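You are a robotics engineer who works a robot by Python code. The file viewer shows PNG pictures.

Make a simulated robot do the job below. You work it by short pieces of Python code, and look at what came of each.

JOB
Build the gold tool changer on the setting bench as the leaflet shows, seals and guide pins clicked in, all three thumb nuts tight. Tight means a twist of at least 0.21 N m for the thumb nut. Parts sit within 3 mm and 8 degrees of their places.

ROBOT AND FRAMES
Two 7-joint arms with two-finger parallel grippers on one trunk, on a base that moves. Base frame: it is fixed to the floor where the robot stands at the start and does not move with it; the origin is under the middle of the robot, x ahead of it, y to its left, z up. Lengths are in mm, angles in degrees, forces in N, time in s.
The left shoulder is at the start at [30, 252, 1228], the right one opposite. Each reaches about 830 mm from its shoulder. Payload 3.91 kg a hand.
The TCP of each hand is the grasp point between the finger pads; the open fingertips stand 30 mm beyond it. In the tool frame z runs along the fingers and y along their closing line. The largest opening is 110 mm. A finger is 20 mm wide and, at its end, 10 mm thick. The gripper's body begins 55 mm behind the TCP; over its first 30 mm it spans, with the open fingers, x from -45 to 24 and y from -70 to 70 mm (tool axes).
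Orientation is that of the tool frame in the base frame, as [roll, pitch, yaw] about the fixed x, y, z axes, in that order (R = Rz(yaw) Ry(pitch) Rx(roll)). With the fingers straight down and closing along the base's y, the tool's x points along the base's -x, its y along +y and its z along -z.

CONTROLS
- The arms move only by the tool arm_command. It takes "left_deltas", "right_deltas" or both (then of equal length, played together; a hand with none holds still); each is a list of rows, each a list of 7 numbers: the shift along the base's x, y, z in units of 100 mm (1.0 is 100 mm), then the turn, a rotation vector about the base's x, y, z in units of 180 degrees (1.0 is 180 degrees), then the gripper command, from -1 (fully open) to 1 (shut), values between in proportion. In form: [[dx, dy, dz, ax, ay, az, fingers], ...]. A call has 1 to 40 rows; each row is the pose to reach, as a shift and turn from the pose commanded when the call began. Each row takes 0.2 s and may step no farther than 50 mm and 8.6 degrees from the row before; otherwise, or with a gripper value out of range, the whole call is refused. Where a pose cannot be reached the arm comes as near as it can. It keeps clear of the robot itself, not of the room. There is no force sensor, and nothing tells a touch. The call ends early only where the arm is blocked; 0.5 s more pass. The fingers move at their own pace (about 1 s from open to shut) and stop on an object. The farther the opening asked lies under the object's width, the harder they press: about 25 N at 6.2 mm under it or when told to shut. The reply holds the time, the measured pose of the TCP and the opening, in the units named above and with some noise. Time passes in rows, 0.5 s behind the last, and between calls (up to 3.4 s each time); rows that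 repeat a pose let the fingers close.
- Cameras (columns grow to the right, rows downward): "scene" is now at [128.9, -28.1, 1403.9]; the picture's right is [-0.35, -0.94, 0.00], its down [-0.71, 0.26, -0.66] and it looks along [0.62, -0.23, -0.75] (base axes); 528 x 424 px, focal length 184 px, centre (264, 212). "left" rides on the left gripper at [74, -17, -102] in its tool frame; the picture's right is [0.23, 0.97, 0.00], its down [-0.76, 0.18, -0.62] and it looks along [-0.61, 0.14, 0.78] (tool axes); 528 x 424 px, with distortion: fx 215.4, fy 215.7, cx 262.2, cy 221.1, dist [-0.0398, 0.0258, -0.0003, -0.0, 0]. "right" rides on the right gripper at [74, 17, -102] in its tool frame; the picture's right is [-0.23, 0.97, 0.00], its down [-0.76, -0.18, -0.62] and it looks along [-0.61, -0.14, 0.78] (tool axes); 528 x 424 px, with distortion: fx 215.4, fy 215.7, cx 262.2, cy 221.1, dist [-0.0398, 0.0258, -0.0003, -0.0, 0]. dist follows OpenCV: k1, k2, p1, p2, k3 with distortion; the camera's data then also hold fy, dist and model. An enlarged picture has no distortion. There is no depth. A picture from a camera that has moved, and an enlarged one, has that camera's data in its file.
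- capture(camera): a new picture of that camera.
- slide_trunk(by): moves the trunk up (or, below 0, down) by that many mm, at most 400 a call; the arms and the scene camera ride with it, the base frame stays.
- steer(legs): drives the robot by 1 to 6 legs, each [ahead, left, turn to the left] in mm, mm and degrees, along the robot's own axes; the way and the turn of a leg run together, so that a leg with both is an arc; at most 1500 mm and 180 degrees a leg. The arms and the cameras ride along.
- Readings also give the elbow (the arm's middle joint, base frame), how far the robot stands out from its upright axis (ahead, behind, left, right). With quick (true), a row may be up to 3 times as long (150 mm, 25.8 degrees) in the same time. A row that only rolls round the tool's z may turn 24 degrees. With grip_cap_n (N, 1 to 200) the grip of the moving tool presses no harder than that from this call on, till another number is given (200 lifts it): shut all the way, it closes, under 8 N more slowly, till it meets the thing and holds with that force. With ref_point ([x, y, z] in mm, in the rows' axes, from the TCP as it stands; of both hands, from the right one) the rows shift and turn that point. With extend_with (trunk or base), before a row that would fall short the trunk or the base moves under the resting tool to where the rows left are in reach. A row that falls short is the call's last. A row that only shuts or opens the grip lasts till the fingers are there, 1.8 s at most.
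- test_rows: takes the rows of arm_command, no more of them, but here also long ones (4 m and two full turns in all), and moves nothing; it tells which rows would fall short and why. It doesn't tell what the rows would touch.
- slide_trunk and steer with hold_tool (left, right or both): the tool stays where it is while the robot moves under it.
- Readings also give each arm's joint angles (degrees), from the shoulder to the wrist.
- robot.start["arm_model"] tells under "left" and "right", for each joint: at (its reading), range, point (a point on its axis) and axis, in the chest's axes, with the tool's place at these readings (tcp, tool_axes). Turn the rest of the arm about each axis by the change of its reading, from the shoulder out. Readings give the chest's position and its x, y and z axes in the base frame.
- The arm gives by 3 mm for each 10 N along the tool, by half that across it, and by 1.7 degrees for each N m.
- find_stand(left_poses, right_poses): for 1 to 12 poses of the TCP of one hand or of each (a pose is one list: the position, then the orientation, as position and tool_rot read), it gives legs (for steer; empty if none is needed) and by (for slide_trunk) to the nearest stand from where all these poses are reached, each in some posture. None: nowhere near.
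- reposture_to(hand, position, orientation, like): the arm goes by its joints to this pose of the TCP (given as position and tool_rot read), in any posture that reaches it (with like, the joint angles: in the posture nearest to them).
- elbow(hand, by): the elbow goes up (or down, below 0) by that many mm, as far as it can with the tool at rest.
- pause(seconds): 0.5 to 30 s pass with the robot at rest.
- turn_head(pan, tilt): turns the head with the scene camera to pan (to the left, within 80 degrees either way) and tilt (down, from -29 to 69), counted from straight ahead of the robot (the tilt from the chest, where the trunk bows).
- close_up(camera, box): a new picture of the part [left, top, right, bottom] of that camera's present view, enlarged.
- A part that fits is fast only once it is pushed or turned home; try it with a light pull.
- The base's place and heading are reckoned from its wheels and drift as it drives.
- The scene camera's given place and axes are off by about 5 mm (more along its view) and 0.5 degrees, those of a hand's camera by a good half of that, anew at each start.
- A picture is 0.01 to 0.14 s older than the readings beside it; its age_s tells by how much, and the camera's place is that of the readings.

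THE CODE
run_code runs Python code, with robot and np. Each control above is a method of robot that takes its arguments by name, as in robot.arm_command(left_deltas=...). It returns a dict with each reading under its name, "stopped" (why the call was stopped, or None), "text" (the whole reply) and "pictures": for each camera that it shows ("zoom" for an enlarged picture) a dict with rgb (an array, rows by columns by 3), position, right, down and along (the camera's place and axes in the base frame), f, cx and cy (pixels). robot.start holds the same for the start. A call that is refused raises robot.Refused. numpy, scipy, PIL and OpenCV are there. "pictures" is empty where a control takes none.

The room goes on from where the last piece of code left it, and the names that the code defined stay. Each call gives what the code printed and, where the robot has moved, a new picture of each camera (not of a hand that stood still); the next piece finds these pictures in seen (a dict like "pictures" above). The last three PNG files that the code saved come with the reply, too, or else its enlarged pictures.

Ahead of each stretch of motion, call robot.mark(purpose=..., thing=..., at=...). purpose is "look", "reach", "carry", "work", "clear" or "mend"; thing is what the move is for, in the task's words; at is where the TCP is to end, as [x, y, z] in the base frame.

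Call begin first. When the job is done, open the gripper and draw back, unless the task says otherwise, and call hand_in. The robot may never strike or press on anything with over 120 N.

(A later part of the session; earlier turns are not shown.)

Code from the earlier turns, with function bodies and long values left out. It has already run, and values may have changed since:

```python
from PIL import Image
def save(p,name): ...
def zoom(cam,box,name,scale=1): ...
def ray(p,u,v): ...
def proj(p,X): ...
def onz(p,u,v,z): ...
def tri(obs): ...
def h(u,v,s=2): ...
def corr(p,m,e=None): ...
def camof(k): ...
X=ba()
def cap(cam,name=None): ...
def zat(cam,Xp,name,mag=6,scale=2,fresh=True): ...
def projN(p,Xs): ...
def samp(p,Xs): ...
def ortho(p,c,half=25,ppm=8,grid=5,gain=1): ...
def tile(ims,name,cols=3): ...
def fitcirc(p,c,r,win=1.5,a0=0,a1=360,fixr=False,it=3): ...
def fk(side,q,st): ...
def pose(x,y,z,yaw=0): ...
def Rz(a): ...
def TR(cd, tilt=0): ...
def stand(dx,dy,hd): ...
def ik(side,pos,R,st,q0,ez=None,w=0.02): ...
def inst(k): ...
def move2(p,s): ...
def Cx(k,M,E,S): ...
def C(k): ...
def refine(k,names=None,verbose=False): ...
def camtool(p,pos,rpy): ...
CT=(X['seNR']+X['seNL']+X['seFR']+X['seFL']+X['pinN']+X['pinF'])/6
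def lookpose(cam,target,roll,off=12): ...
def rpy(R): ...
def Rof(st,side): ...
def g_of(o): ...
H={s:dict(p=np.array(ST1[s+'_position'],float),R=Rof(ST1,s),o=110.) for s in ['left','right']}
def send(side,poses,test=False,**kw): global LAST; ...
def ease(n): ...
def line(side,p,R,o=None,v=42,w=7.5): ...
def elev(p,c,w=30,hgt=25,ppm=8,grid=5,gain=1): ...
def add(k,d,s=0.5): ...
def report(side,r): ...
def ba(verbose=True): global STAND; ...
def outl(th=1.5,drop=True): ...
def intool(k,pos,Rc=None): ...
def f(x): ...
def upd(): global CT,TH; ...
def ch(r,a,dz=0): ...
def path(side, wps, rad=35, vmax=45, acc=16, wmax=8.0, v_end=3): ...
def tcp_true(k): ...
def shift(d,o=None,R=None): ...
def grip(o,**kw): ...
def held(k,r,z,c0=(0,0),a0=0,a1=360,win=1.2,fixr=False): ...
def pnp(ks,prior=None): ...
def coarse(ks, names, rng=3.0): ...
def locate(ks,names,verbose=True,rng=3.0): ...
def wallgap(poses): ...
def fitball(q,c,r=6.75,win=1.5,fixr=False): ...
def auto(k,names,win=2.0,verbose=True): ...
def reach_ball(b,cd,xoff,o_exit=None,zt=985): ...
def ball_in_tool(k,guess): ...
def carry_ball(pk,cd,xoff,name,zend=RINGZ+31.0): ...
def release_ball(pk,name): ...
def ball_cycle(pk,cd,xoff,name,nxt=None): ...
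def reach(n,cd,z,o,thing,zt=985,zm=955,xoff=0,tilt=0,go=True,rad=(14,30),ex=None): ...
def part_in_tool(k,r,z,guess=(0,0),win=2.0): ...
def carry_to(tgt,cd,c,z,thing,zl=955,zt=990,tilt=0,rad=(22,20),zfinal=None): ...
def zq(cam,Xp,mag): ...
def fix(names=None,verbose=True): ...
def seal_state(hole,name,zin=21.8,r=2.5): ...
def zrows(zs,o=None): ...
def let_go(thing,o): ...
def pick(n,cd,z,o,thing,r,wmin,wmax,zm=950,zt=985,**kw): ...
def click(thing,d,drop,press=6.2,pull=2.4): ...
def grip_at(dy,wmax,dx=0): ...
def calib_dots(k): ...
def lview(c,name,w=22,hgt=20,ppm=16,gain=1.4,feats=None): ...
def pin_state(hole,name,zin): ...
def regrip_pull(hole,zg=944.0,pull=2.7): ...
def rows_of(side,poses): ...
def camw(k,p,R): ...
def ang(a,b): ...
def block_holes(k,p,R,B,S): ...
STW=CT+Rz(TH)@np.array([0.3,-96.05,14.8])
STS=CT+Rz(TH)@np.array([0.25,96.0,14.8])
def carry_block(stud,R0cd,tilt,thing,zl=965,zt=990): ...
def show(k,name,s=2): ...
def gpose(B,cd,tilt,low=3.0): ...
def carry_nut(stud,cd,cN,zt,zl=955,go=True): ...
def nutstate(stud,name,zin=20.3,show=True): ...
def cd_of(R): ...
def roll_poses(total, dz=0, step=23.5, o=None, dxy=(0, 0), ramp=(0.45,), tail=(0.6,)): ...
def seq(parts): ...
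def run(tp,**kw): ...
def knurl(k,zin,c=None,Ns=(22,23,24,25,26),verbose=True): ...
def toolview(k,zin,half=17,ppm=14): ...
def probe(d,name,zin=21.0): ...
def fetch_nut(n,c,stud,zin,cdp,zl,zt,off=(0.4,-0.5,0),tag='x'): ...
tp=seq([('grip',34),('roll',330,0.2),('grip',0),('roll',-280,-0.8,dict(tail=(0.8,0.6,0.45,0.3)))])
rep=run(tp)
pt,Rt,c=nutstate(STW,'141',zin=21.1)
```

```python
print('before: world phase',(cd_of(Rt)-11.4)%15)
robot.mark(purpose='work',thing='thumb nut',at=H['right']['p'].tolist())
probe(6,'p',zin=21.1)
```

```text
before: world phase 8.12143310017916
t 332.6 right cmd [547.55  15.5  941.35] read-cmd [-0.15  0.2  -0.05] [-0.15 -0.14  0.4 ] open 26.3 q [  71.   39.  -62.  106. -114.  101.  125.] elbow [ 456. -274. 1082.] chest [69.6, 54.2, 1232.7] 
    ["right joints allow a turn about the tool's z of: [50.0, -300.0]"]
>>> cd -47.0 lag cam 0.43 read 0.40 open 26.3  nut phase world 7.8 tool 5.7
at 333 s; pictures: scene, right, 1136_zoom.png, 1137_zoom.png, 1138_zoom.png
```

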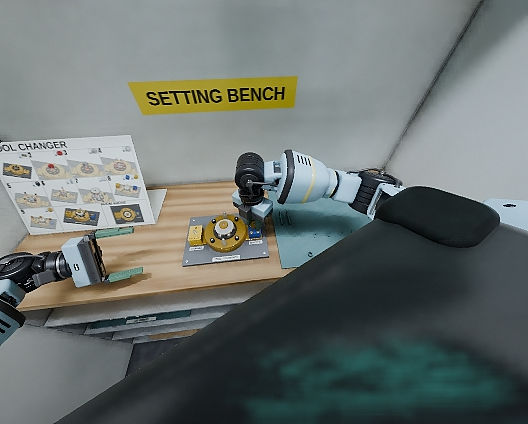

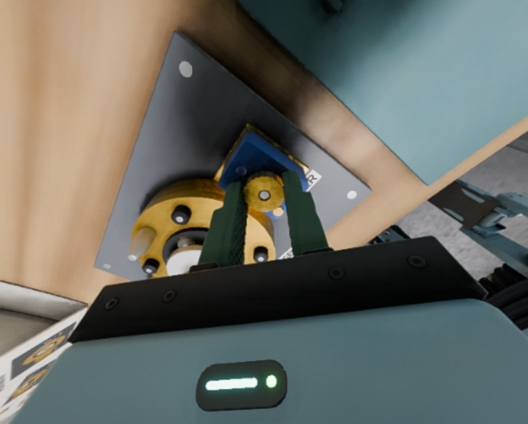

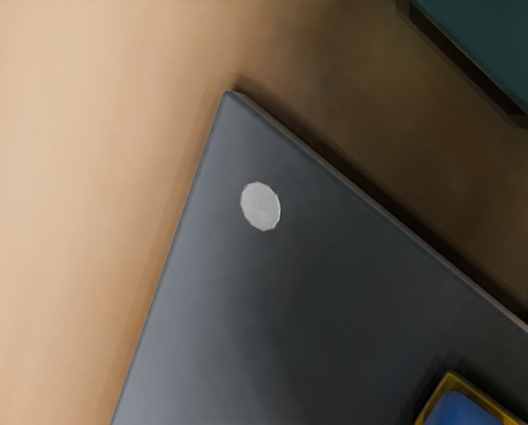

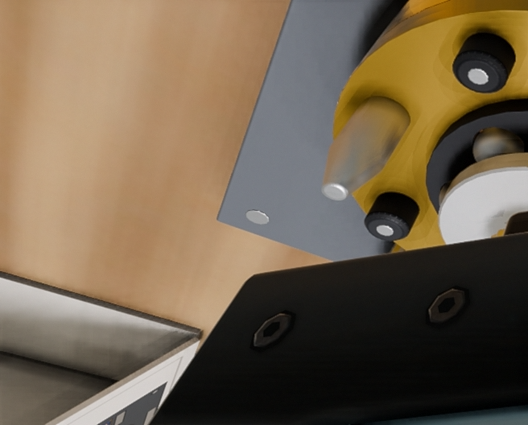

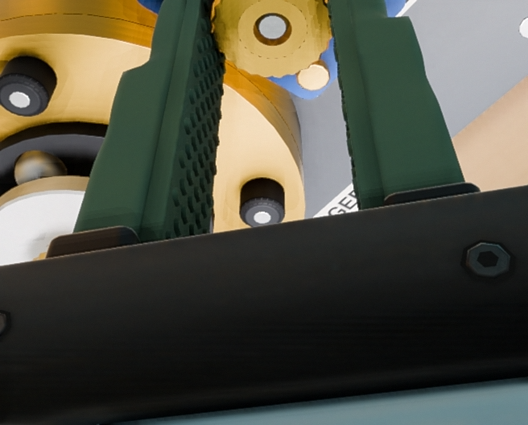

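```python
robot.mark(purpose='clear',thing='thumb nut',at=(H['right']['p']+[0,0,25]).tolist())
grip(41)
R=TR(92); p=np.array([X['nut3'][0],X['nut3'][1],902.9]); p0=H['right']['p']
tp=path('right',[((p0[0],p0[1],977),None,None),((p[0],p[1],955),R,None),(p,None,None)],rad=[14,28],v_end=2)
t=send('right',tp,test=True); print(len(tp),wallgap(tp),t); assert t.startswith('every')
robot.mark(purpose='reach',thing='thumb nut',at=p.tolist()); send('right',tp,grip_cap_n=14)
zat('right',X['nut3'],'R142',mag=4)
c,rr,e=part_in_tool('R142',4.35,20.5); print(c,rr,e)
lview(STW+[0,0,-3],'L142',w=30,hgt=22,ppm=16).save('t1.png')
```

```text
t 333.1 right cmd [547.55  15.5  941.35] read-cmd [-0.15  0.1  -0.05] [-0.01 -0.28 -0.1 ] open 41.6 q [  71.   39.  -62.  106. -114.  101.  125.] elbow [ 459. -276. 1086.] chest [69.5, 54.1, 1232.7] 
    ["right joints allow a turn about the tool's z of: [50.0, -300.0]"]
24 208.8 every row is in reach
t 338.3 right cmd [ 449.36 -418.56  902.9 ] read-cmd [-0.96  2.36 -0.9 ] [ 0.  -0.1 -0.1] open 41.6 q [ 57. 110. -83. 116. -93.  49. -64.] elbow [ 227. -499. 1294.] chest [69.3, 54.1, 1232.9] 
    ["right joints allow a turn about the tool's z of: [230.0, -100.0]"]
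[-0.14  1.74 20.5 ] 4.37 0.01
at 338 s; pictures: scene, right, R142.png, t1.png
```

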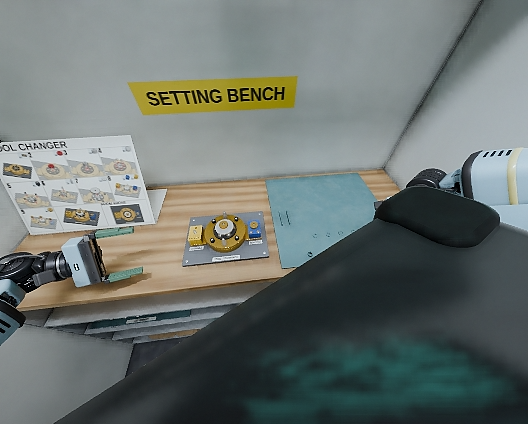

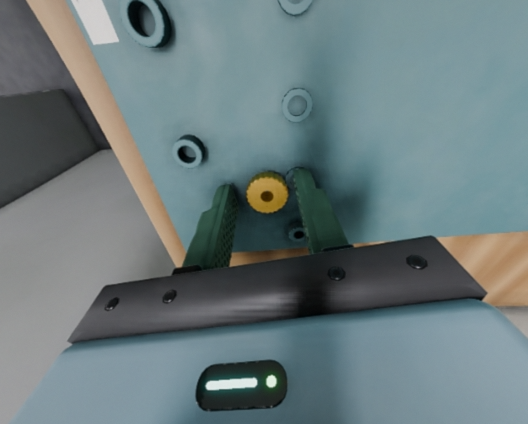

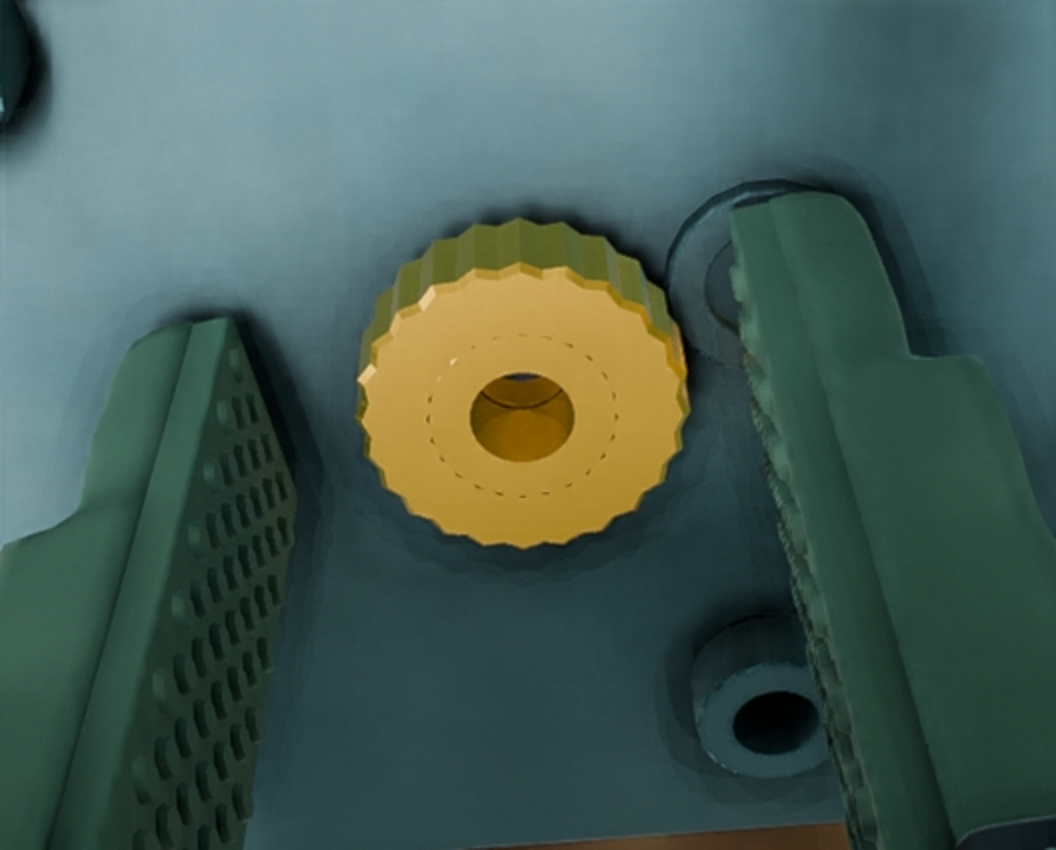

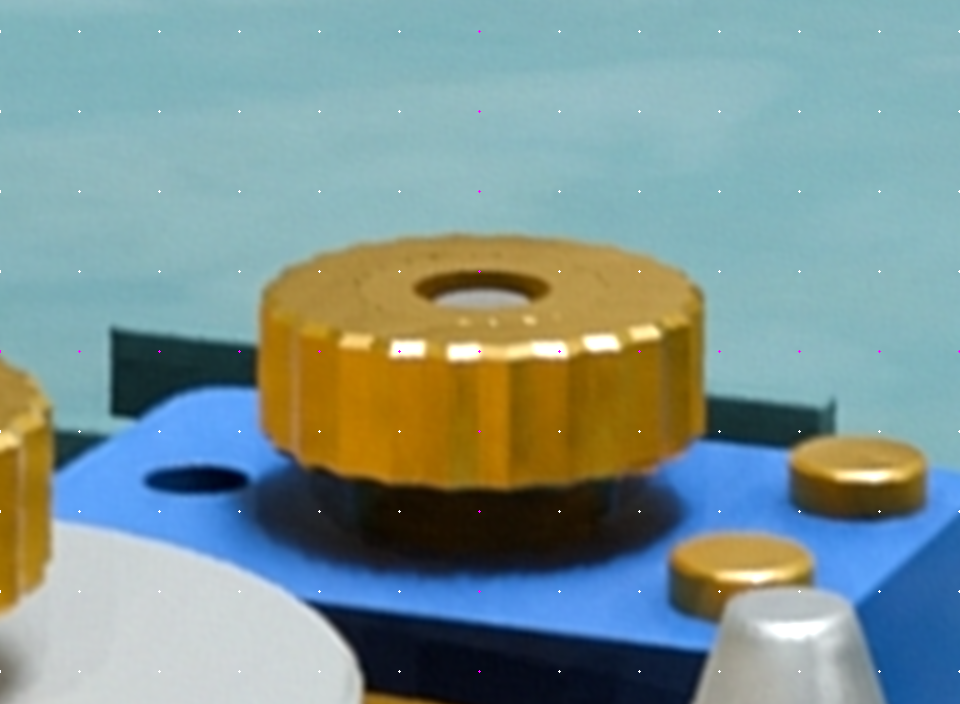

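```python
cN=fetch_nut('nut3',c,STS,20.5,245,966,996,off=(0.5,-0.3,0),tag='143')
pt,Rt,c=nutstate(STS,'144',zin=20.5)
```

```text
t 339.4 right cmd [ 451.11 -418.64  902.9 ] read-cmd [-1.01  0.34 -0.6 ] [ 0.  -0.1 -0.1] open 27.3 q [ 57. 110. -83. 115. -92.  50. -64.] elbow [ 231. -499. 1292.] chest [69.4, 54.1, 1232.9] 
    ["right joints allow a turn about the tool's z of: [230.0, -100.0]"]
t 340.6 right cmd [ 451.11 -418.64  914.9 ] read-cmd [-0.01  1.44  0.8 ] [-0.   0.  -0.1] open 27.2 q [ 58. 111. -81. 116. -91.  51. -65.] elbow [ 224. -500. 1298.] chest [69.4, 54.1, 1232.9] 
    ["right joints allow a turn about the tool's z of: [230.0, -100.0]"]
[ 0.44 -0.1  20.5 ] 4.37 0.01
[565.52 206.99 956.7 ] 29 237.6 every row is in reach
t 346.7 right cmd [565.52 206.99 956.7 ] read-cmd [-1.32 -0.09 -0.9 ] [-0.08 -0.18 -0.  ] open 27.2 q [  88.    9.  -77.   71. -110.   94. -166.] elbow [ 478.  -89. 1138.] chest [69.4, 54.1, 1233.0] 
    ["right joints allow a turn about the tool's z of: [350.0, 0.0]"]
   fix: tcp-cmd [-0.17  0.22 -0.09] rot [-0.15 -0.11 -0.12] {'sNL': 0.2, 'dseNL': 0.3, 'dseFL': 0.3}
   nut in tool [ 0.44 -0.1  20.5 ] 4.39 0.02 top-stud [ 0.37 -0.14 16.91]
at 347 s; pictures: scene, right, R143.png, R144.png, t1.png
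```

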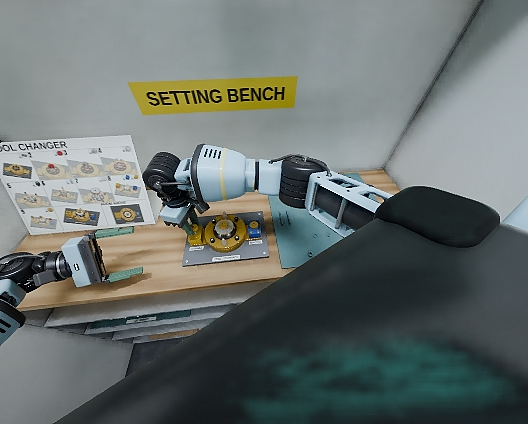

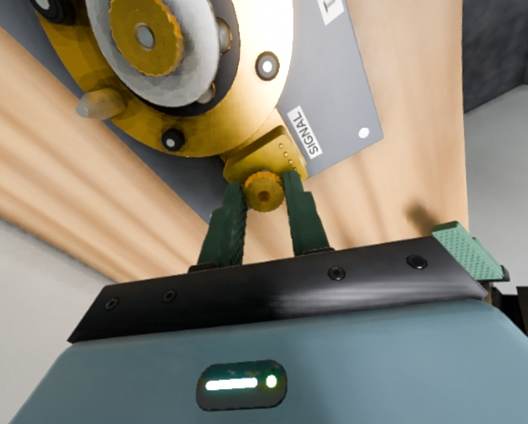

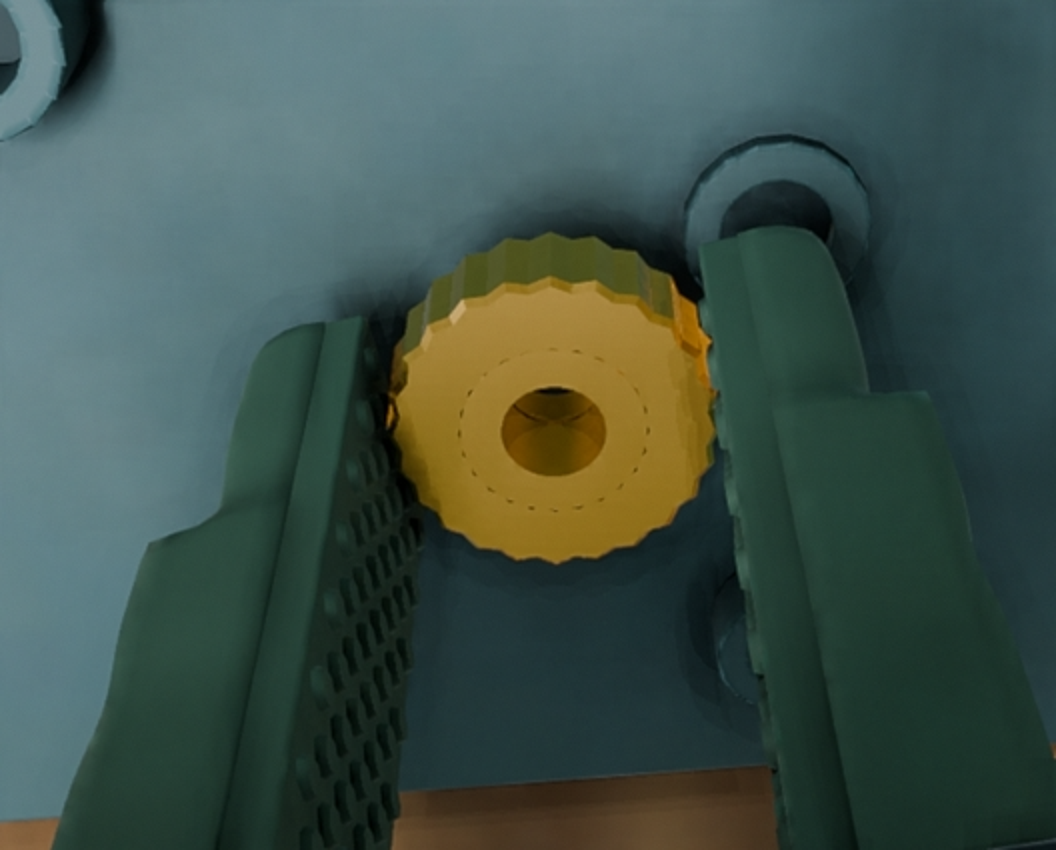

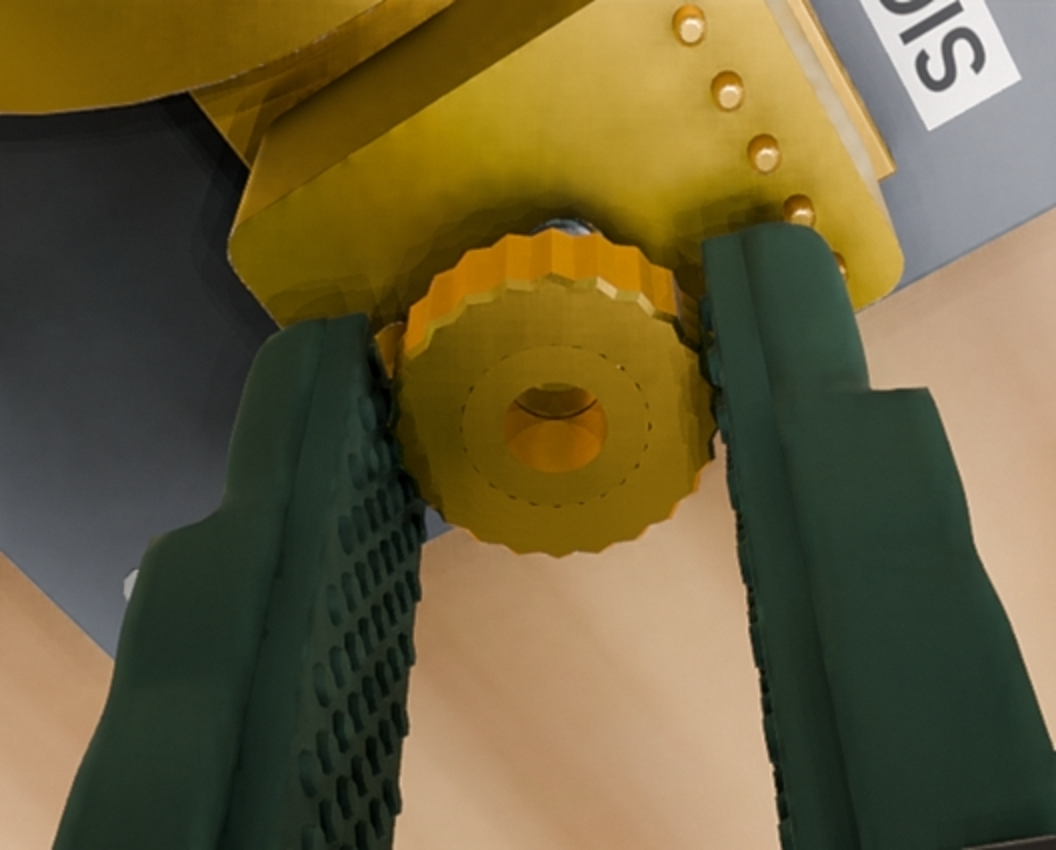

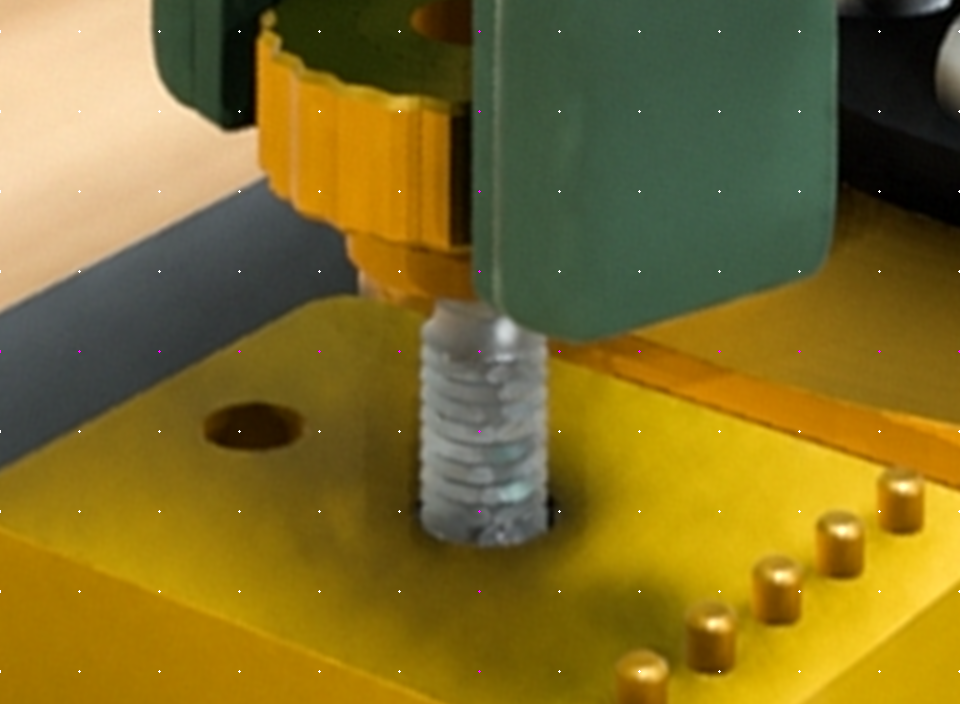

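```python
p=H['right']['p']+[-0.25,0.1,0]; R=H['right']['R']
tp=[(p-[0,0,d],R,0) for d in [1.5,3.5,6,9,11,12.2]]
robot.mark(purpose='carry',thing='thumb nut',at=tp[-1][0].tolist()); send('right',tp)
pt,Rt,c=nutstate(STS,'145',zin=20.5); Image.open('t1.png').save('s0.png')
top=(pt+Rt@c-STS)[2]; assert 4.5<top<6.9 and abs(c[0]-0.44)<0.7
tp=seq([('roll',-330,-0.5)])
rep=run(tp,grip_cap_n=200)
pt,Rt,c=nutstate(STS,'146',zin=20.5); Image.open('s0.png').save('s1.png')
```

```text
t 348.2 right cmd [565.27 207.09 944.5 ] read-cmd [-1.17  1.41  0.3 ] [-0.04 -0.09 -0.  ] open 27.2 q [  87.    9.  -78.   70. -110.   93. -166.] elbow [ 478.  -90. 1132.] chest [69.0, 54.0, 1233.1] 
    ["right joints allow a turn about the tool's z of: [360.0, 0.0]"]
   fix: tcp-cmd [-0.24  0.52  0.97] rot [-0.21  0.09 -0.14] {'sNL': 0.2, 'dseNL': 0.2, 'dseFL': 0.2}
   nut in tool [ 0.56 -0.08 20.5 ] 4.36 0.01 top-stud [-0.09  0.14  5.77]
15 every row is in reach
t 351.7 right cmd [565.27 207.09 944.  ] read-cmd [-0.47  0.41 -0.4 ] [-0.   0.   0.3] open 27.1 q [  70.    0.  -48.   71. -140.  109.  152.] elbow [ 433.  -62. 1056.] chest [69.0, 56.0, 1233.2] 
    ["right joints allow a turn about the tool's z of: [30.0, -330.0]"]
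   stopped None
   fix: tcp-cmd [-0.66  0.4   0.35] rot [-0.13  0.14  0.04] {'sNL': 0.2, 'sFL': 0.0, 'dseNL': 0.2, 'dseFL': 0.2}
   nut in tool [ 0.42 -0.08 20.5 ] 4.36 0.01 top-stud [-0.26  0.18  4.65]
at 352 s; pictures: scene, right, R146.png, t1.png, s1.png
```

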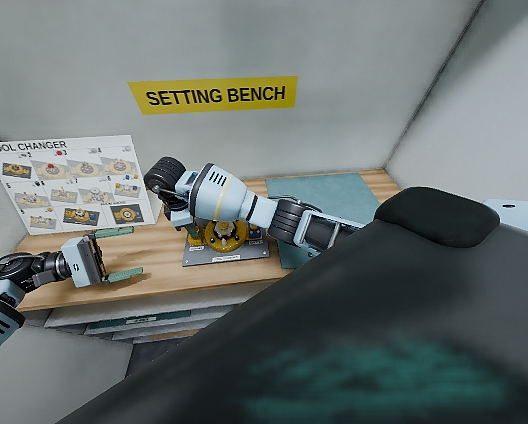

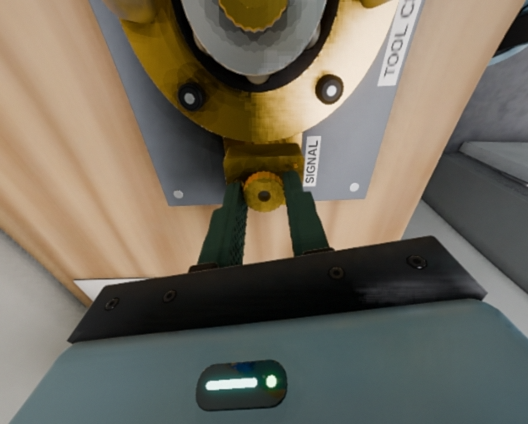

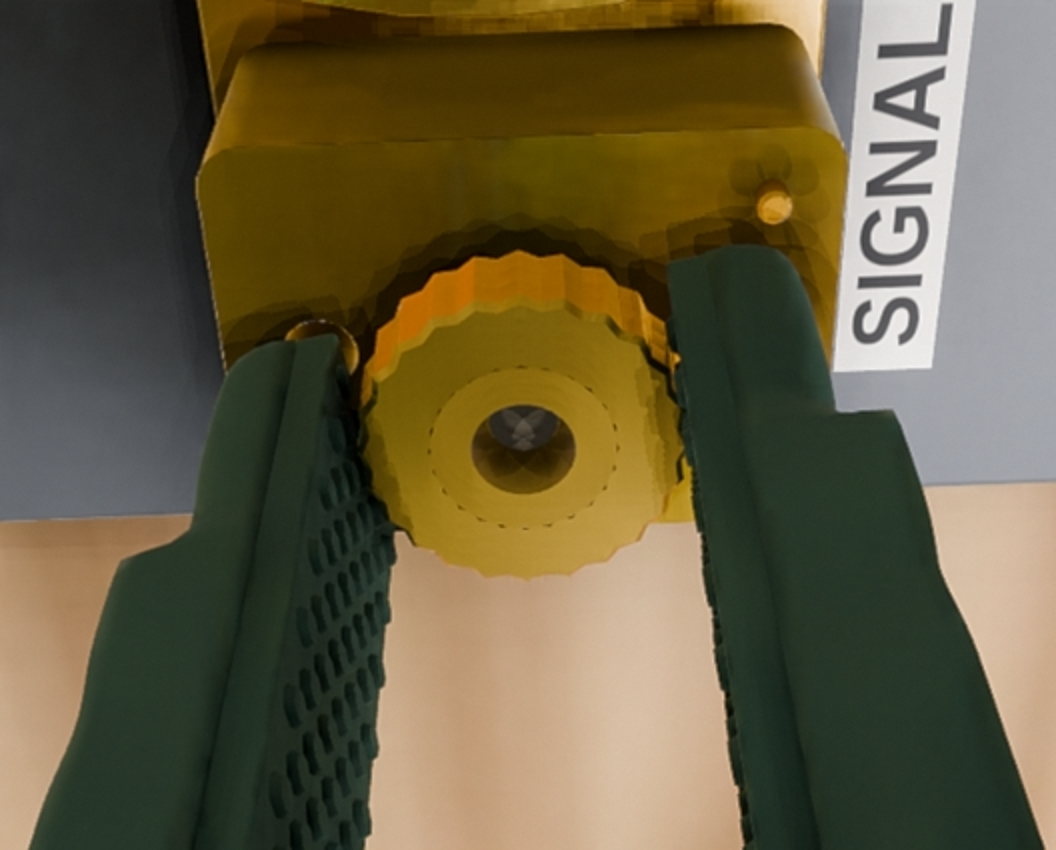

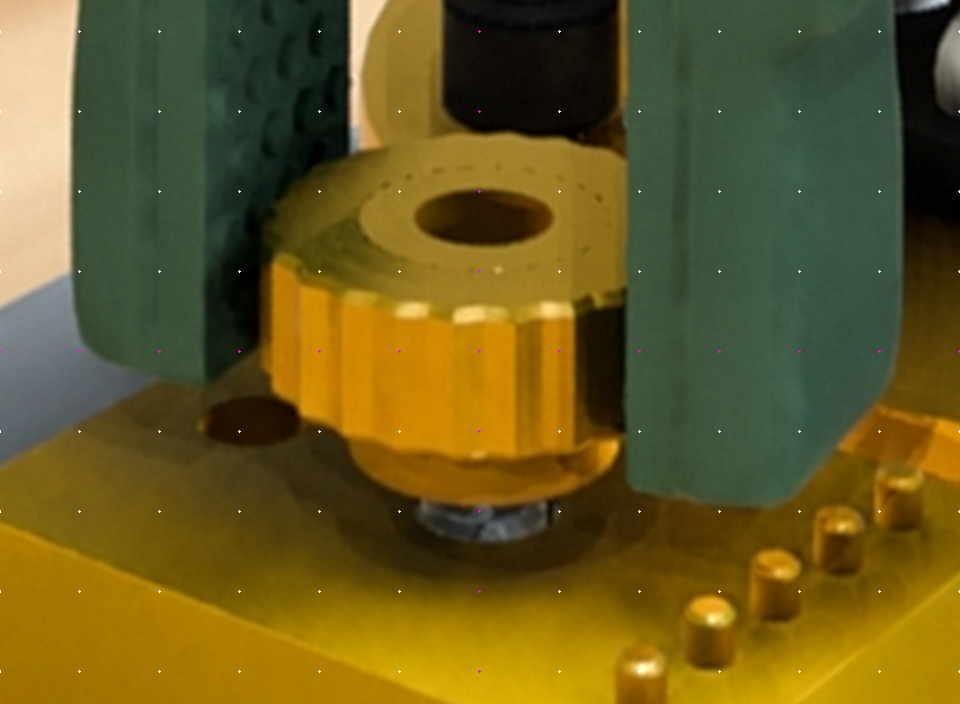

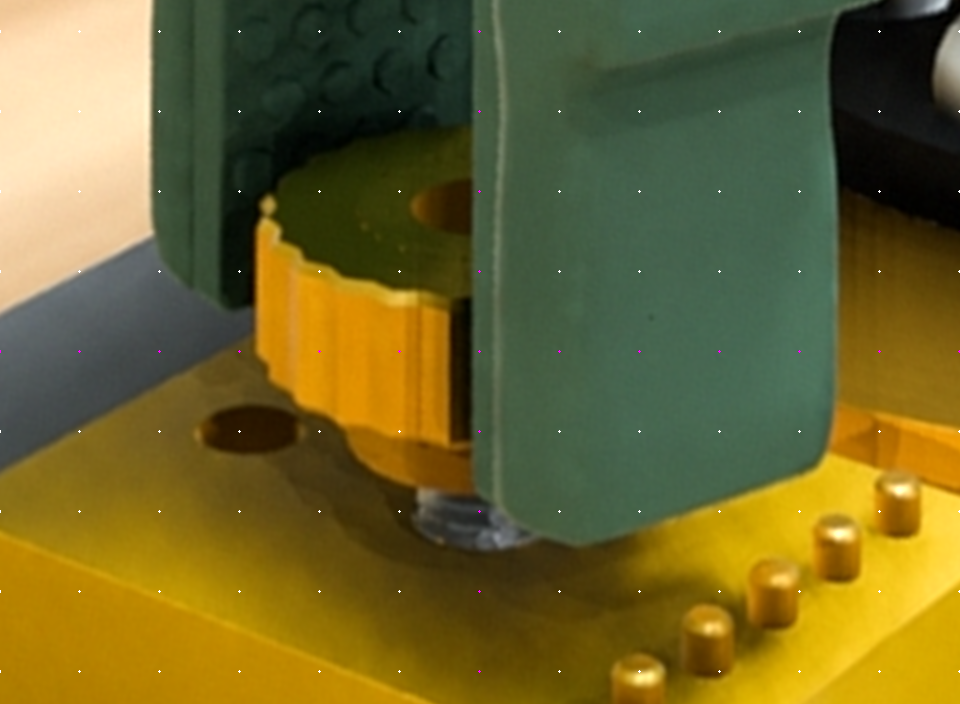

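```python
for i,dzb in enumerate([1.6,0,0]):
    tp=seq([('grip',34),('roll',330,dzb),('grip',0),('roll',-330,-1.15)])
    rep=run(tp); assert rep['stopped'] is None and 25<rep['right_opening']<28.5
    lview(STS+[0,0,-3],'L147',w=30,hgt=22,ppm=16).save('s%d.png'%i)
pt,Rt,c=nutstate(STS,'147',zin=21.2,show=False); knurl('R147',21.2)
```

```text
32 every row is in reach
t 359.3 right cmd [565.27 207.09 944.45] read-cmd [-0.47  0.31 -0.45] [-0.19 -0.12 -0.1 ] open 26.9 q [  74.    4.  -56.   71. -131.  105.  157.] elbow [ 447.  -72. 1074.] chest [68.7, 55.9, 1233.5] 
    ["right joints allow a turn about the tool's z of: [30.0, -330.0]"]
   stopped None
32 every row is in reach
t 367.0 right cmd [565.27 207.09 943.3 ] read-cmd [-0.47  0.51 -0.4 ] [-0.3  -0.02 -0.5 ] open 26.0 q [  74.    4.  -56.   70. -130.  105.  157.] elbow [ 446.  -73. 1076.] chest [67.5, 55.2, 1232.6] 
    ["right joints allow a turn about the tool's z of: [30.0, -330.0]"]
   stopped None
32 every row is in reach
t 374.7 right cmd [565.27 207.09 942.15] read-cmd [ 0.43 -0.79  0.95] [ 0.1   0.01 -0.1 ] open 26.0 q [  75.    4.  -58.   71. -129.  104.  157.] elbow [ 449.  -72. 1078.] chest [67.4, 55.5, 1232.5] 
    ["right joints allow a turn about the tool's z of: [30.0, -330.0]"]
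   stopped None
   fix: tcp-cmd [-0.65  0.19 -0.01] rot [ 0.15  0.17 -0.14] {'sNL': 0.2, 'sFL': 0.0, 'dseNL': 0.2, 'dseFL': 0.1}
   nut in tool [ 0.62  0.   21.2 ] 4.33 0.01 top-stud [-0.32 -0.13  1.74]
R147 [ 0.63 -0.1  21.2 ] {'back': (4.23, 2, 517, 22), 'front': (7.15, 0, 412, 23)}
at 375 s; pictures: scene, s1.png, s2.png, R147.png
```

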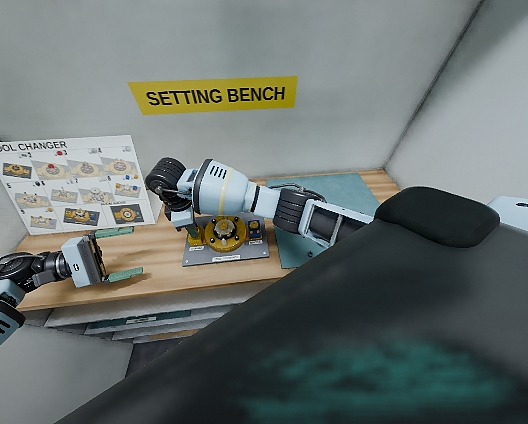

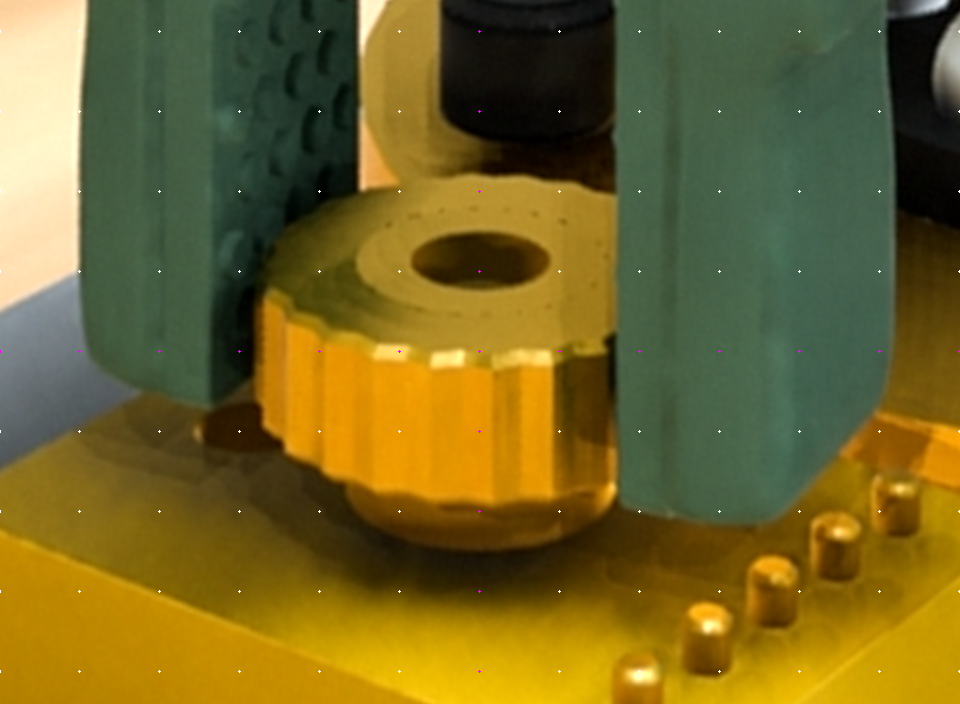

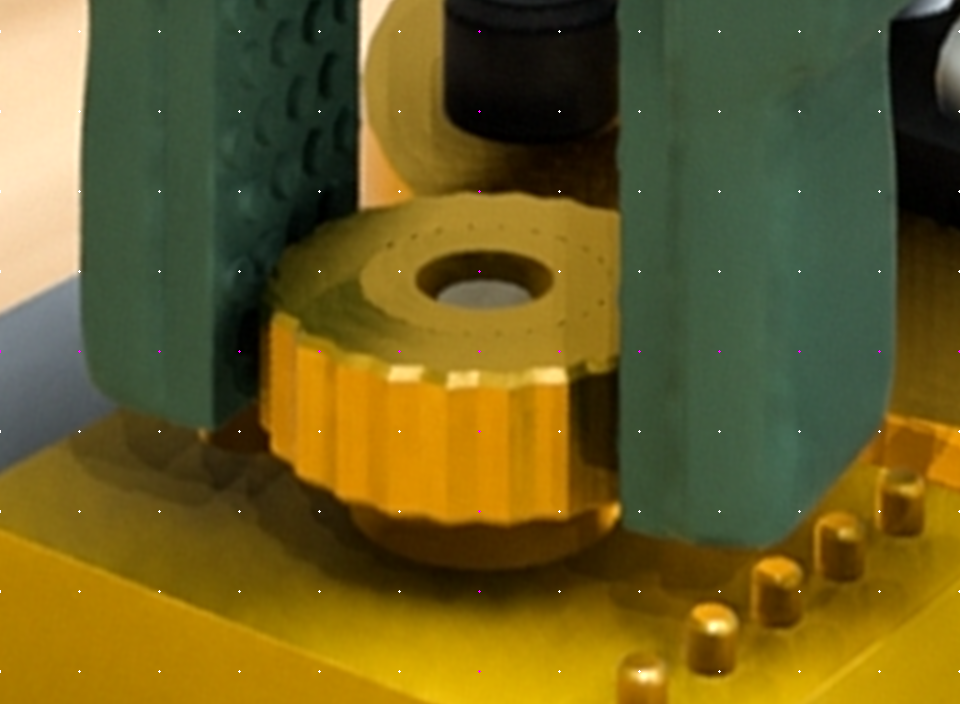

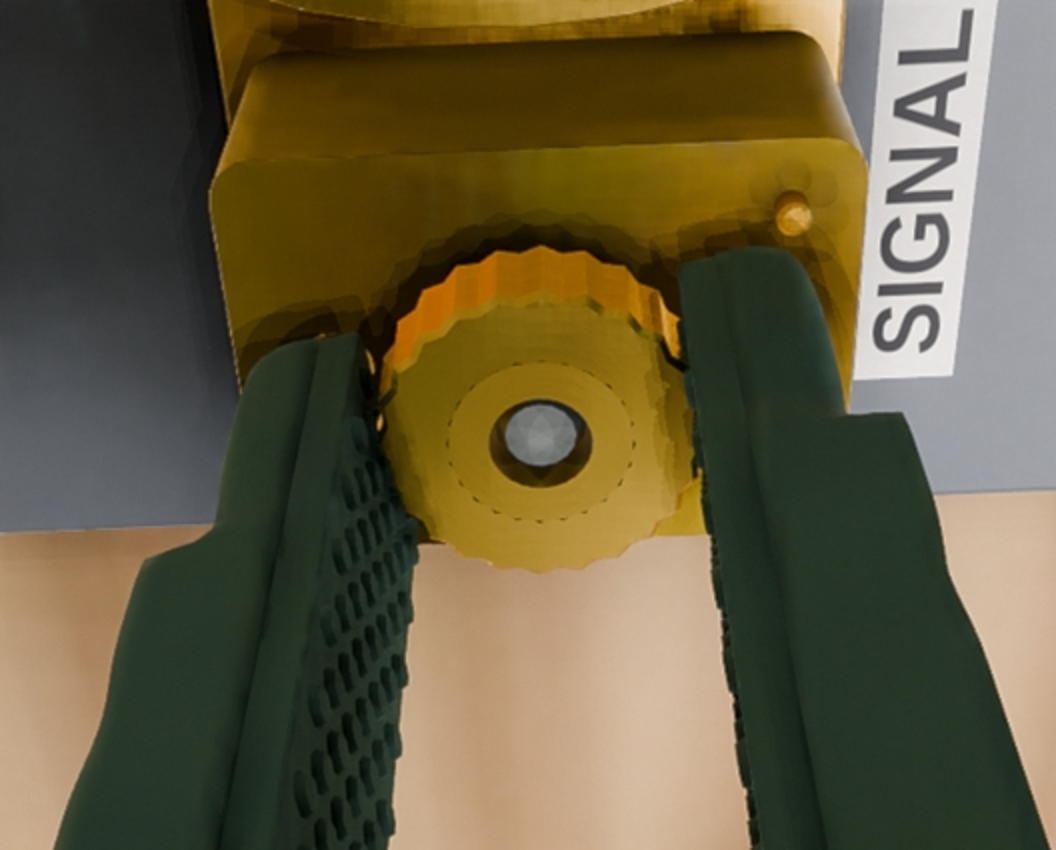

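```python
tp=seq([('grip',34),('roll',255,0.1),('grip',0),('roll',-220,-0.55,dict(tail=(0.8,0.6,0.45,0.3)))])
rep=run(tp)
pt,Rt,c=nutstate(STS,'148',zin=21.2)
o=knurl('R148',21.2); print(rep['right_tool_rot'],cd_of(H['right']['R']))
ph=np.degrees(np.angle(np.exp(1j*np.radians(24*o['back'][0]))+np.exp(1j*np.radians(24*o['front'][0]))))/24
print('world phase',(cd_of(Rt)-ph)%15)
probe(6,'p',zin=21.2)
lview(STS+[0,0,-3],'L149',w=30,hgt=22,ppm=16).save('t2.png')
```

```text
26 every row is in reach
t 381.1 right cmd [565.27 207.09 941.7 ] read-cmd [ 0.73 -1.29  1.6 ] [ 0.  -0.   0.5] open 26.1 q [  78.    6.  -63.   71. -124.  101.  124.] elbow [ 456.  -79. 1085.] chest [67.8, 55.5, 1232.5] 
    ["right joints allow a turn about the tool's z of: [60.0, -300.0]"]
   stopped None
   fix: tcp-cmd [-0.63 -0.32  0.43] rot [-0.1  -0.05  0.37] {'sFL': 0.3, 'dseNL': 0.1, 'dseFL': 0.2}
   nut in tool [ 0.34  0.06 21.2 ] 4.31 0.01 top-stud [-0.1  -0.42  1.73]
R148 [ 0.38 -0.06 21.2 ] {'back': (8.21, 0, 240, 22), 'front': (4.41, 0, 221, 22)}
[-180.0, 0.0, -49.5] -49.99999999999994
world phase 4.061318736190707
t 381.7 right cmd [565.27 207.09 941.7 ] read-cmd [-0.27 -0.59 -0.4 ] [ 0.06 -0.08  0.4 ] open 26.7 q [  77.    6.  -62.   71. -125.  102.  130.] elbow [ 457.  -77. 1087.] chest [67.8, 55.6, 1232.5] 
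    ["right joints allow a turn about the tool's z of: [60.0, -310.0]"]
>>> cd -56.0 lag cam 0.58 read 0.40 open 26.7  nut phase world 9.0 tool 10.5
at 382 s; pictures: scene, right, R148.png, t1.png, t2.png
```

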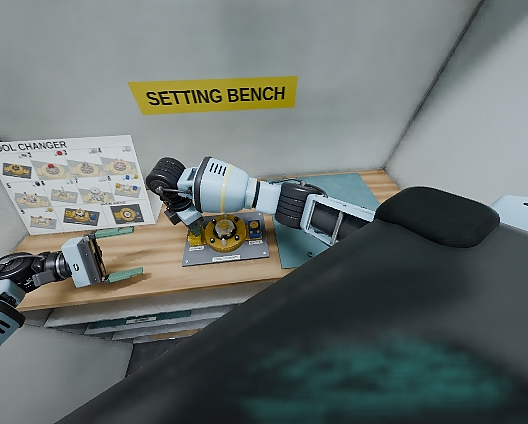

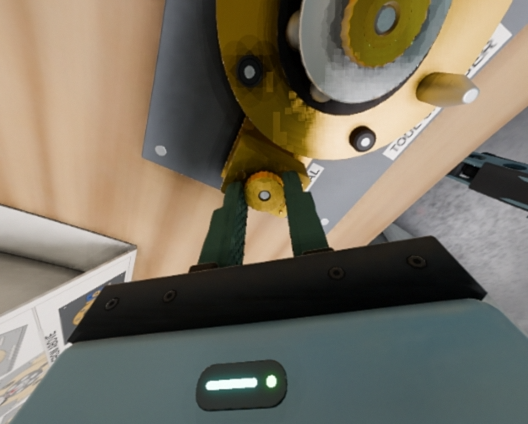

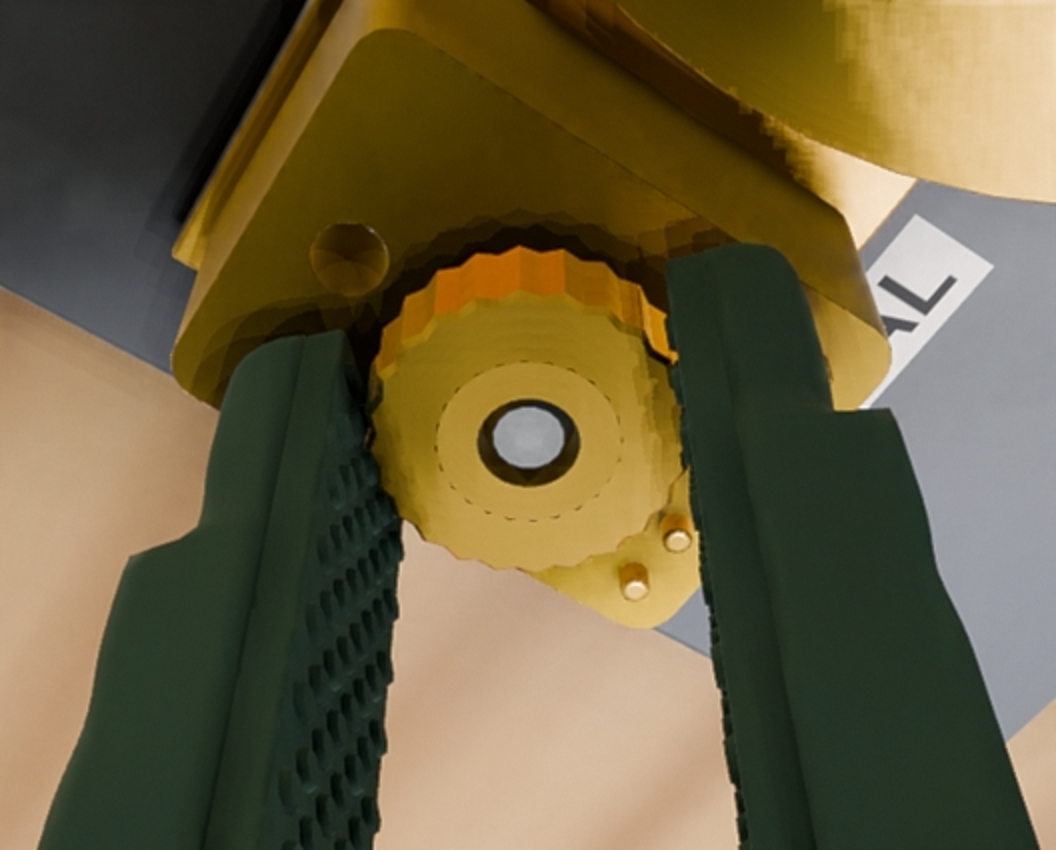

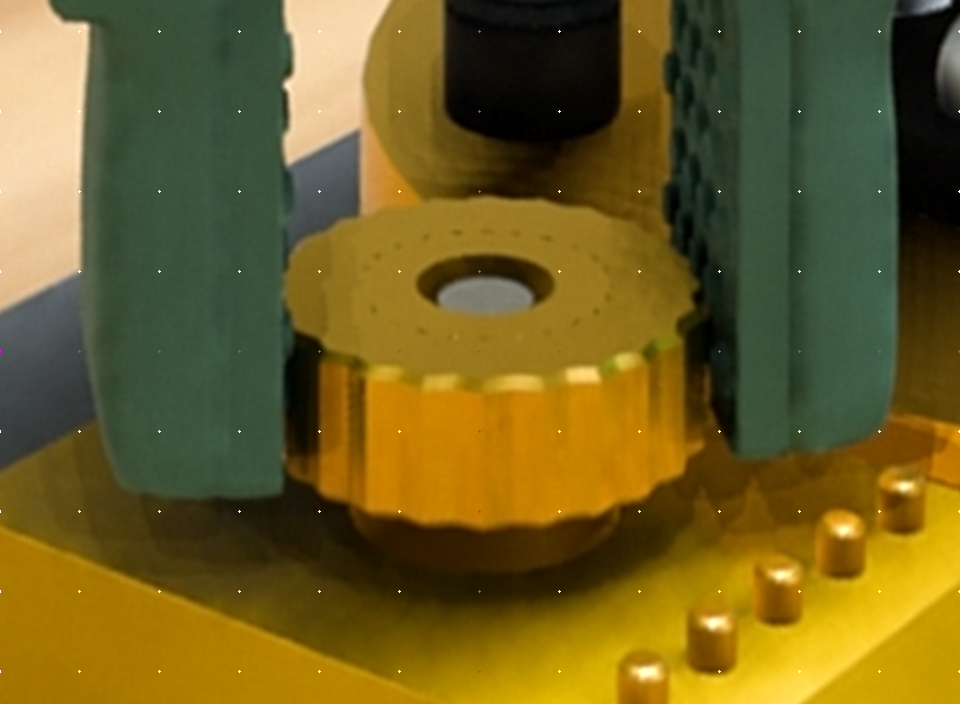

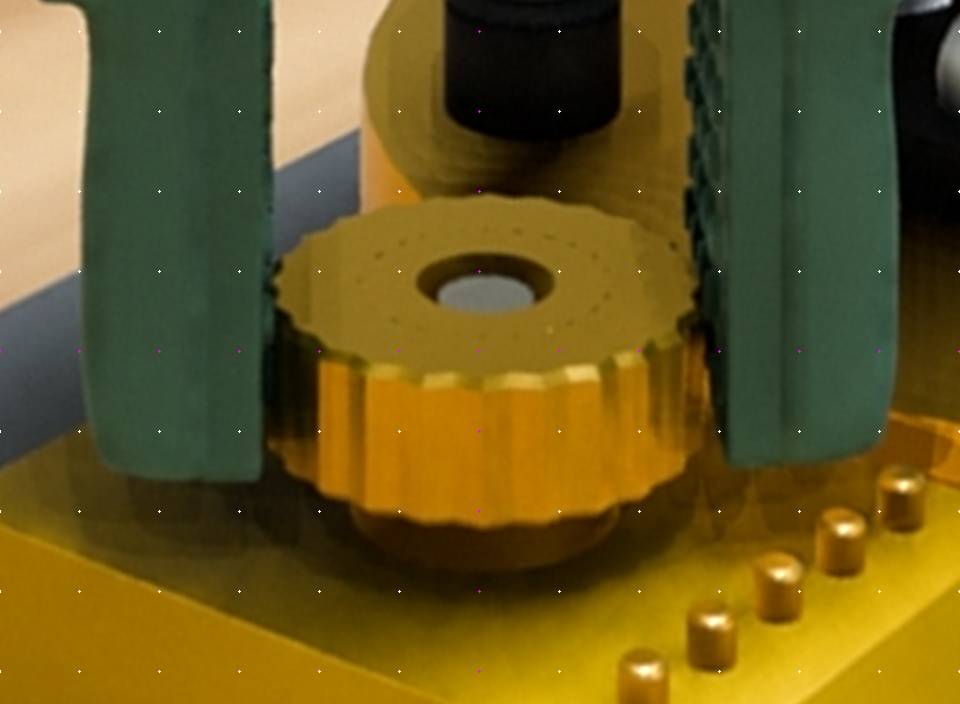

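```python
pe=np.array([480,-110,1040.])
robot.mark(purpose='clear',thing='thumb nut',at=pe.tolist())
grip(40)
p0=H['right']['p']
tp=path('right',[((p0[0],p0[1],1015),None,None),(pe,TR(0),110)],rad=[30],v_end=3)
n=len(tp); s=np.linspace(0,1,n+1)[1:]; s=s*s*(3-2*s)
tl=[(H['left']['p']+np.array([-60,10,40.])*u,H['left']['R'],110) for u in s]
rr_,rl_=rows_of('right',tp),rows_of('left',tl)
t=robot.test_rows(right_deltas=rr_,left_deltas=rl_)['text']; print(n,t,np.round([q[0] for q in tp[:7]]),[q[2] for q in tp[:7]]); assert t.startswith('every')
rep=robot.arm_command(right_deltas=rr_,left_deltas=rl_,grip_cap_n=200); print(rep['text'])
H['right'].update(p=tp[-1][0],R=tp[-1][1],o=110); H['left'].update(p=tl[-1][0])
zat('scene',CT+[0,0,5],'F1',mag=5); zat('left',CT+[0,0,5],'F2',mag=3.2); zat('right',CT+[0,0,5],'F3',mag=2.4)
```

```text
t 382.2 right cmd [565.27 207.09 941.7 ] read-cmd [-0.27 -0.69 -0.4 ] [ 0.06 -0.08 -0.  ] open 40.6 q [  77.    6.  -62.   71. -125.  102.  130.] elbow [ 457.  -77. 1087.] chest [67.8, 55.5, 1232.5] 
    ["right joints allow a turn about the tool's z of: [60.0, -310.0]"]
13 every row is in reach [[ 565.  207.  954.]
 [ 565.  207.  981.]
 [ 564.  202. 1006.]
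 [ 560.  188. 1015.]
 [ 552.  157. 1019.]
 [ 541.  116. 1022.]
 [ 529.   74. 1025.]] [40.0, 40.0, 40.0, 110.0, 110.0, 110.0, 110.0]
time: 385.2
left_position: [429.1, 378.5, 1006.9]
left_tool_rot: [-105.5, -27.2, -161.7]
left_opening: 109.9
left_joint angles: [67.6, 52.6, -65.7, 87.5, -33.3, 66.1, -153.9]
left_elbow: [92.1, 593.9, 1102.6]
right_position: [480.0, -110.4, 1039.2]
right_tool_rot: [-179.7, -0.1, 0.1]
right_opening: 110.2
right_joint angles: [87.0, 68.6, -69.5, 132.4, -92.4, 96.8, 82.1]
right_elbow: [408.1, -410.0, 1189.7]
left joints allow a turn about the tool's z of: [20.0, -360.0]
right joints allow a turn about the tool's z of: [90.0, -250.0]
trunk travel left (down, up): [-482.0, 33.0]
robot x, y, heading: [55.9, 51.8, 20.0]
stands out: [530.0, 280.0, 575.0, 622.0]
chest position: [67.9, 55.5, 1232.1]
chest axes: [[0.9093, 0.3266, -0.2579], [-0.338, 0.9412, 0.0001], [0.2427, 0.0871, 0.9662]]
head pan, tilt: [-32.0, 49.9]
at 385 s; pictures: scene, right, left, F1.png, F2.png, F3.png
```

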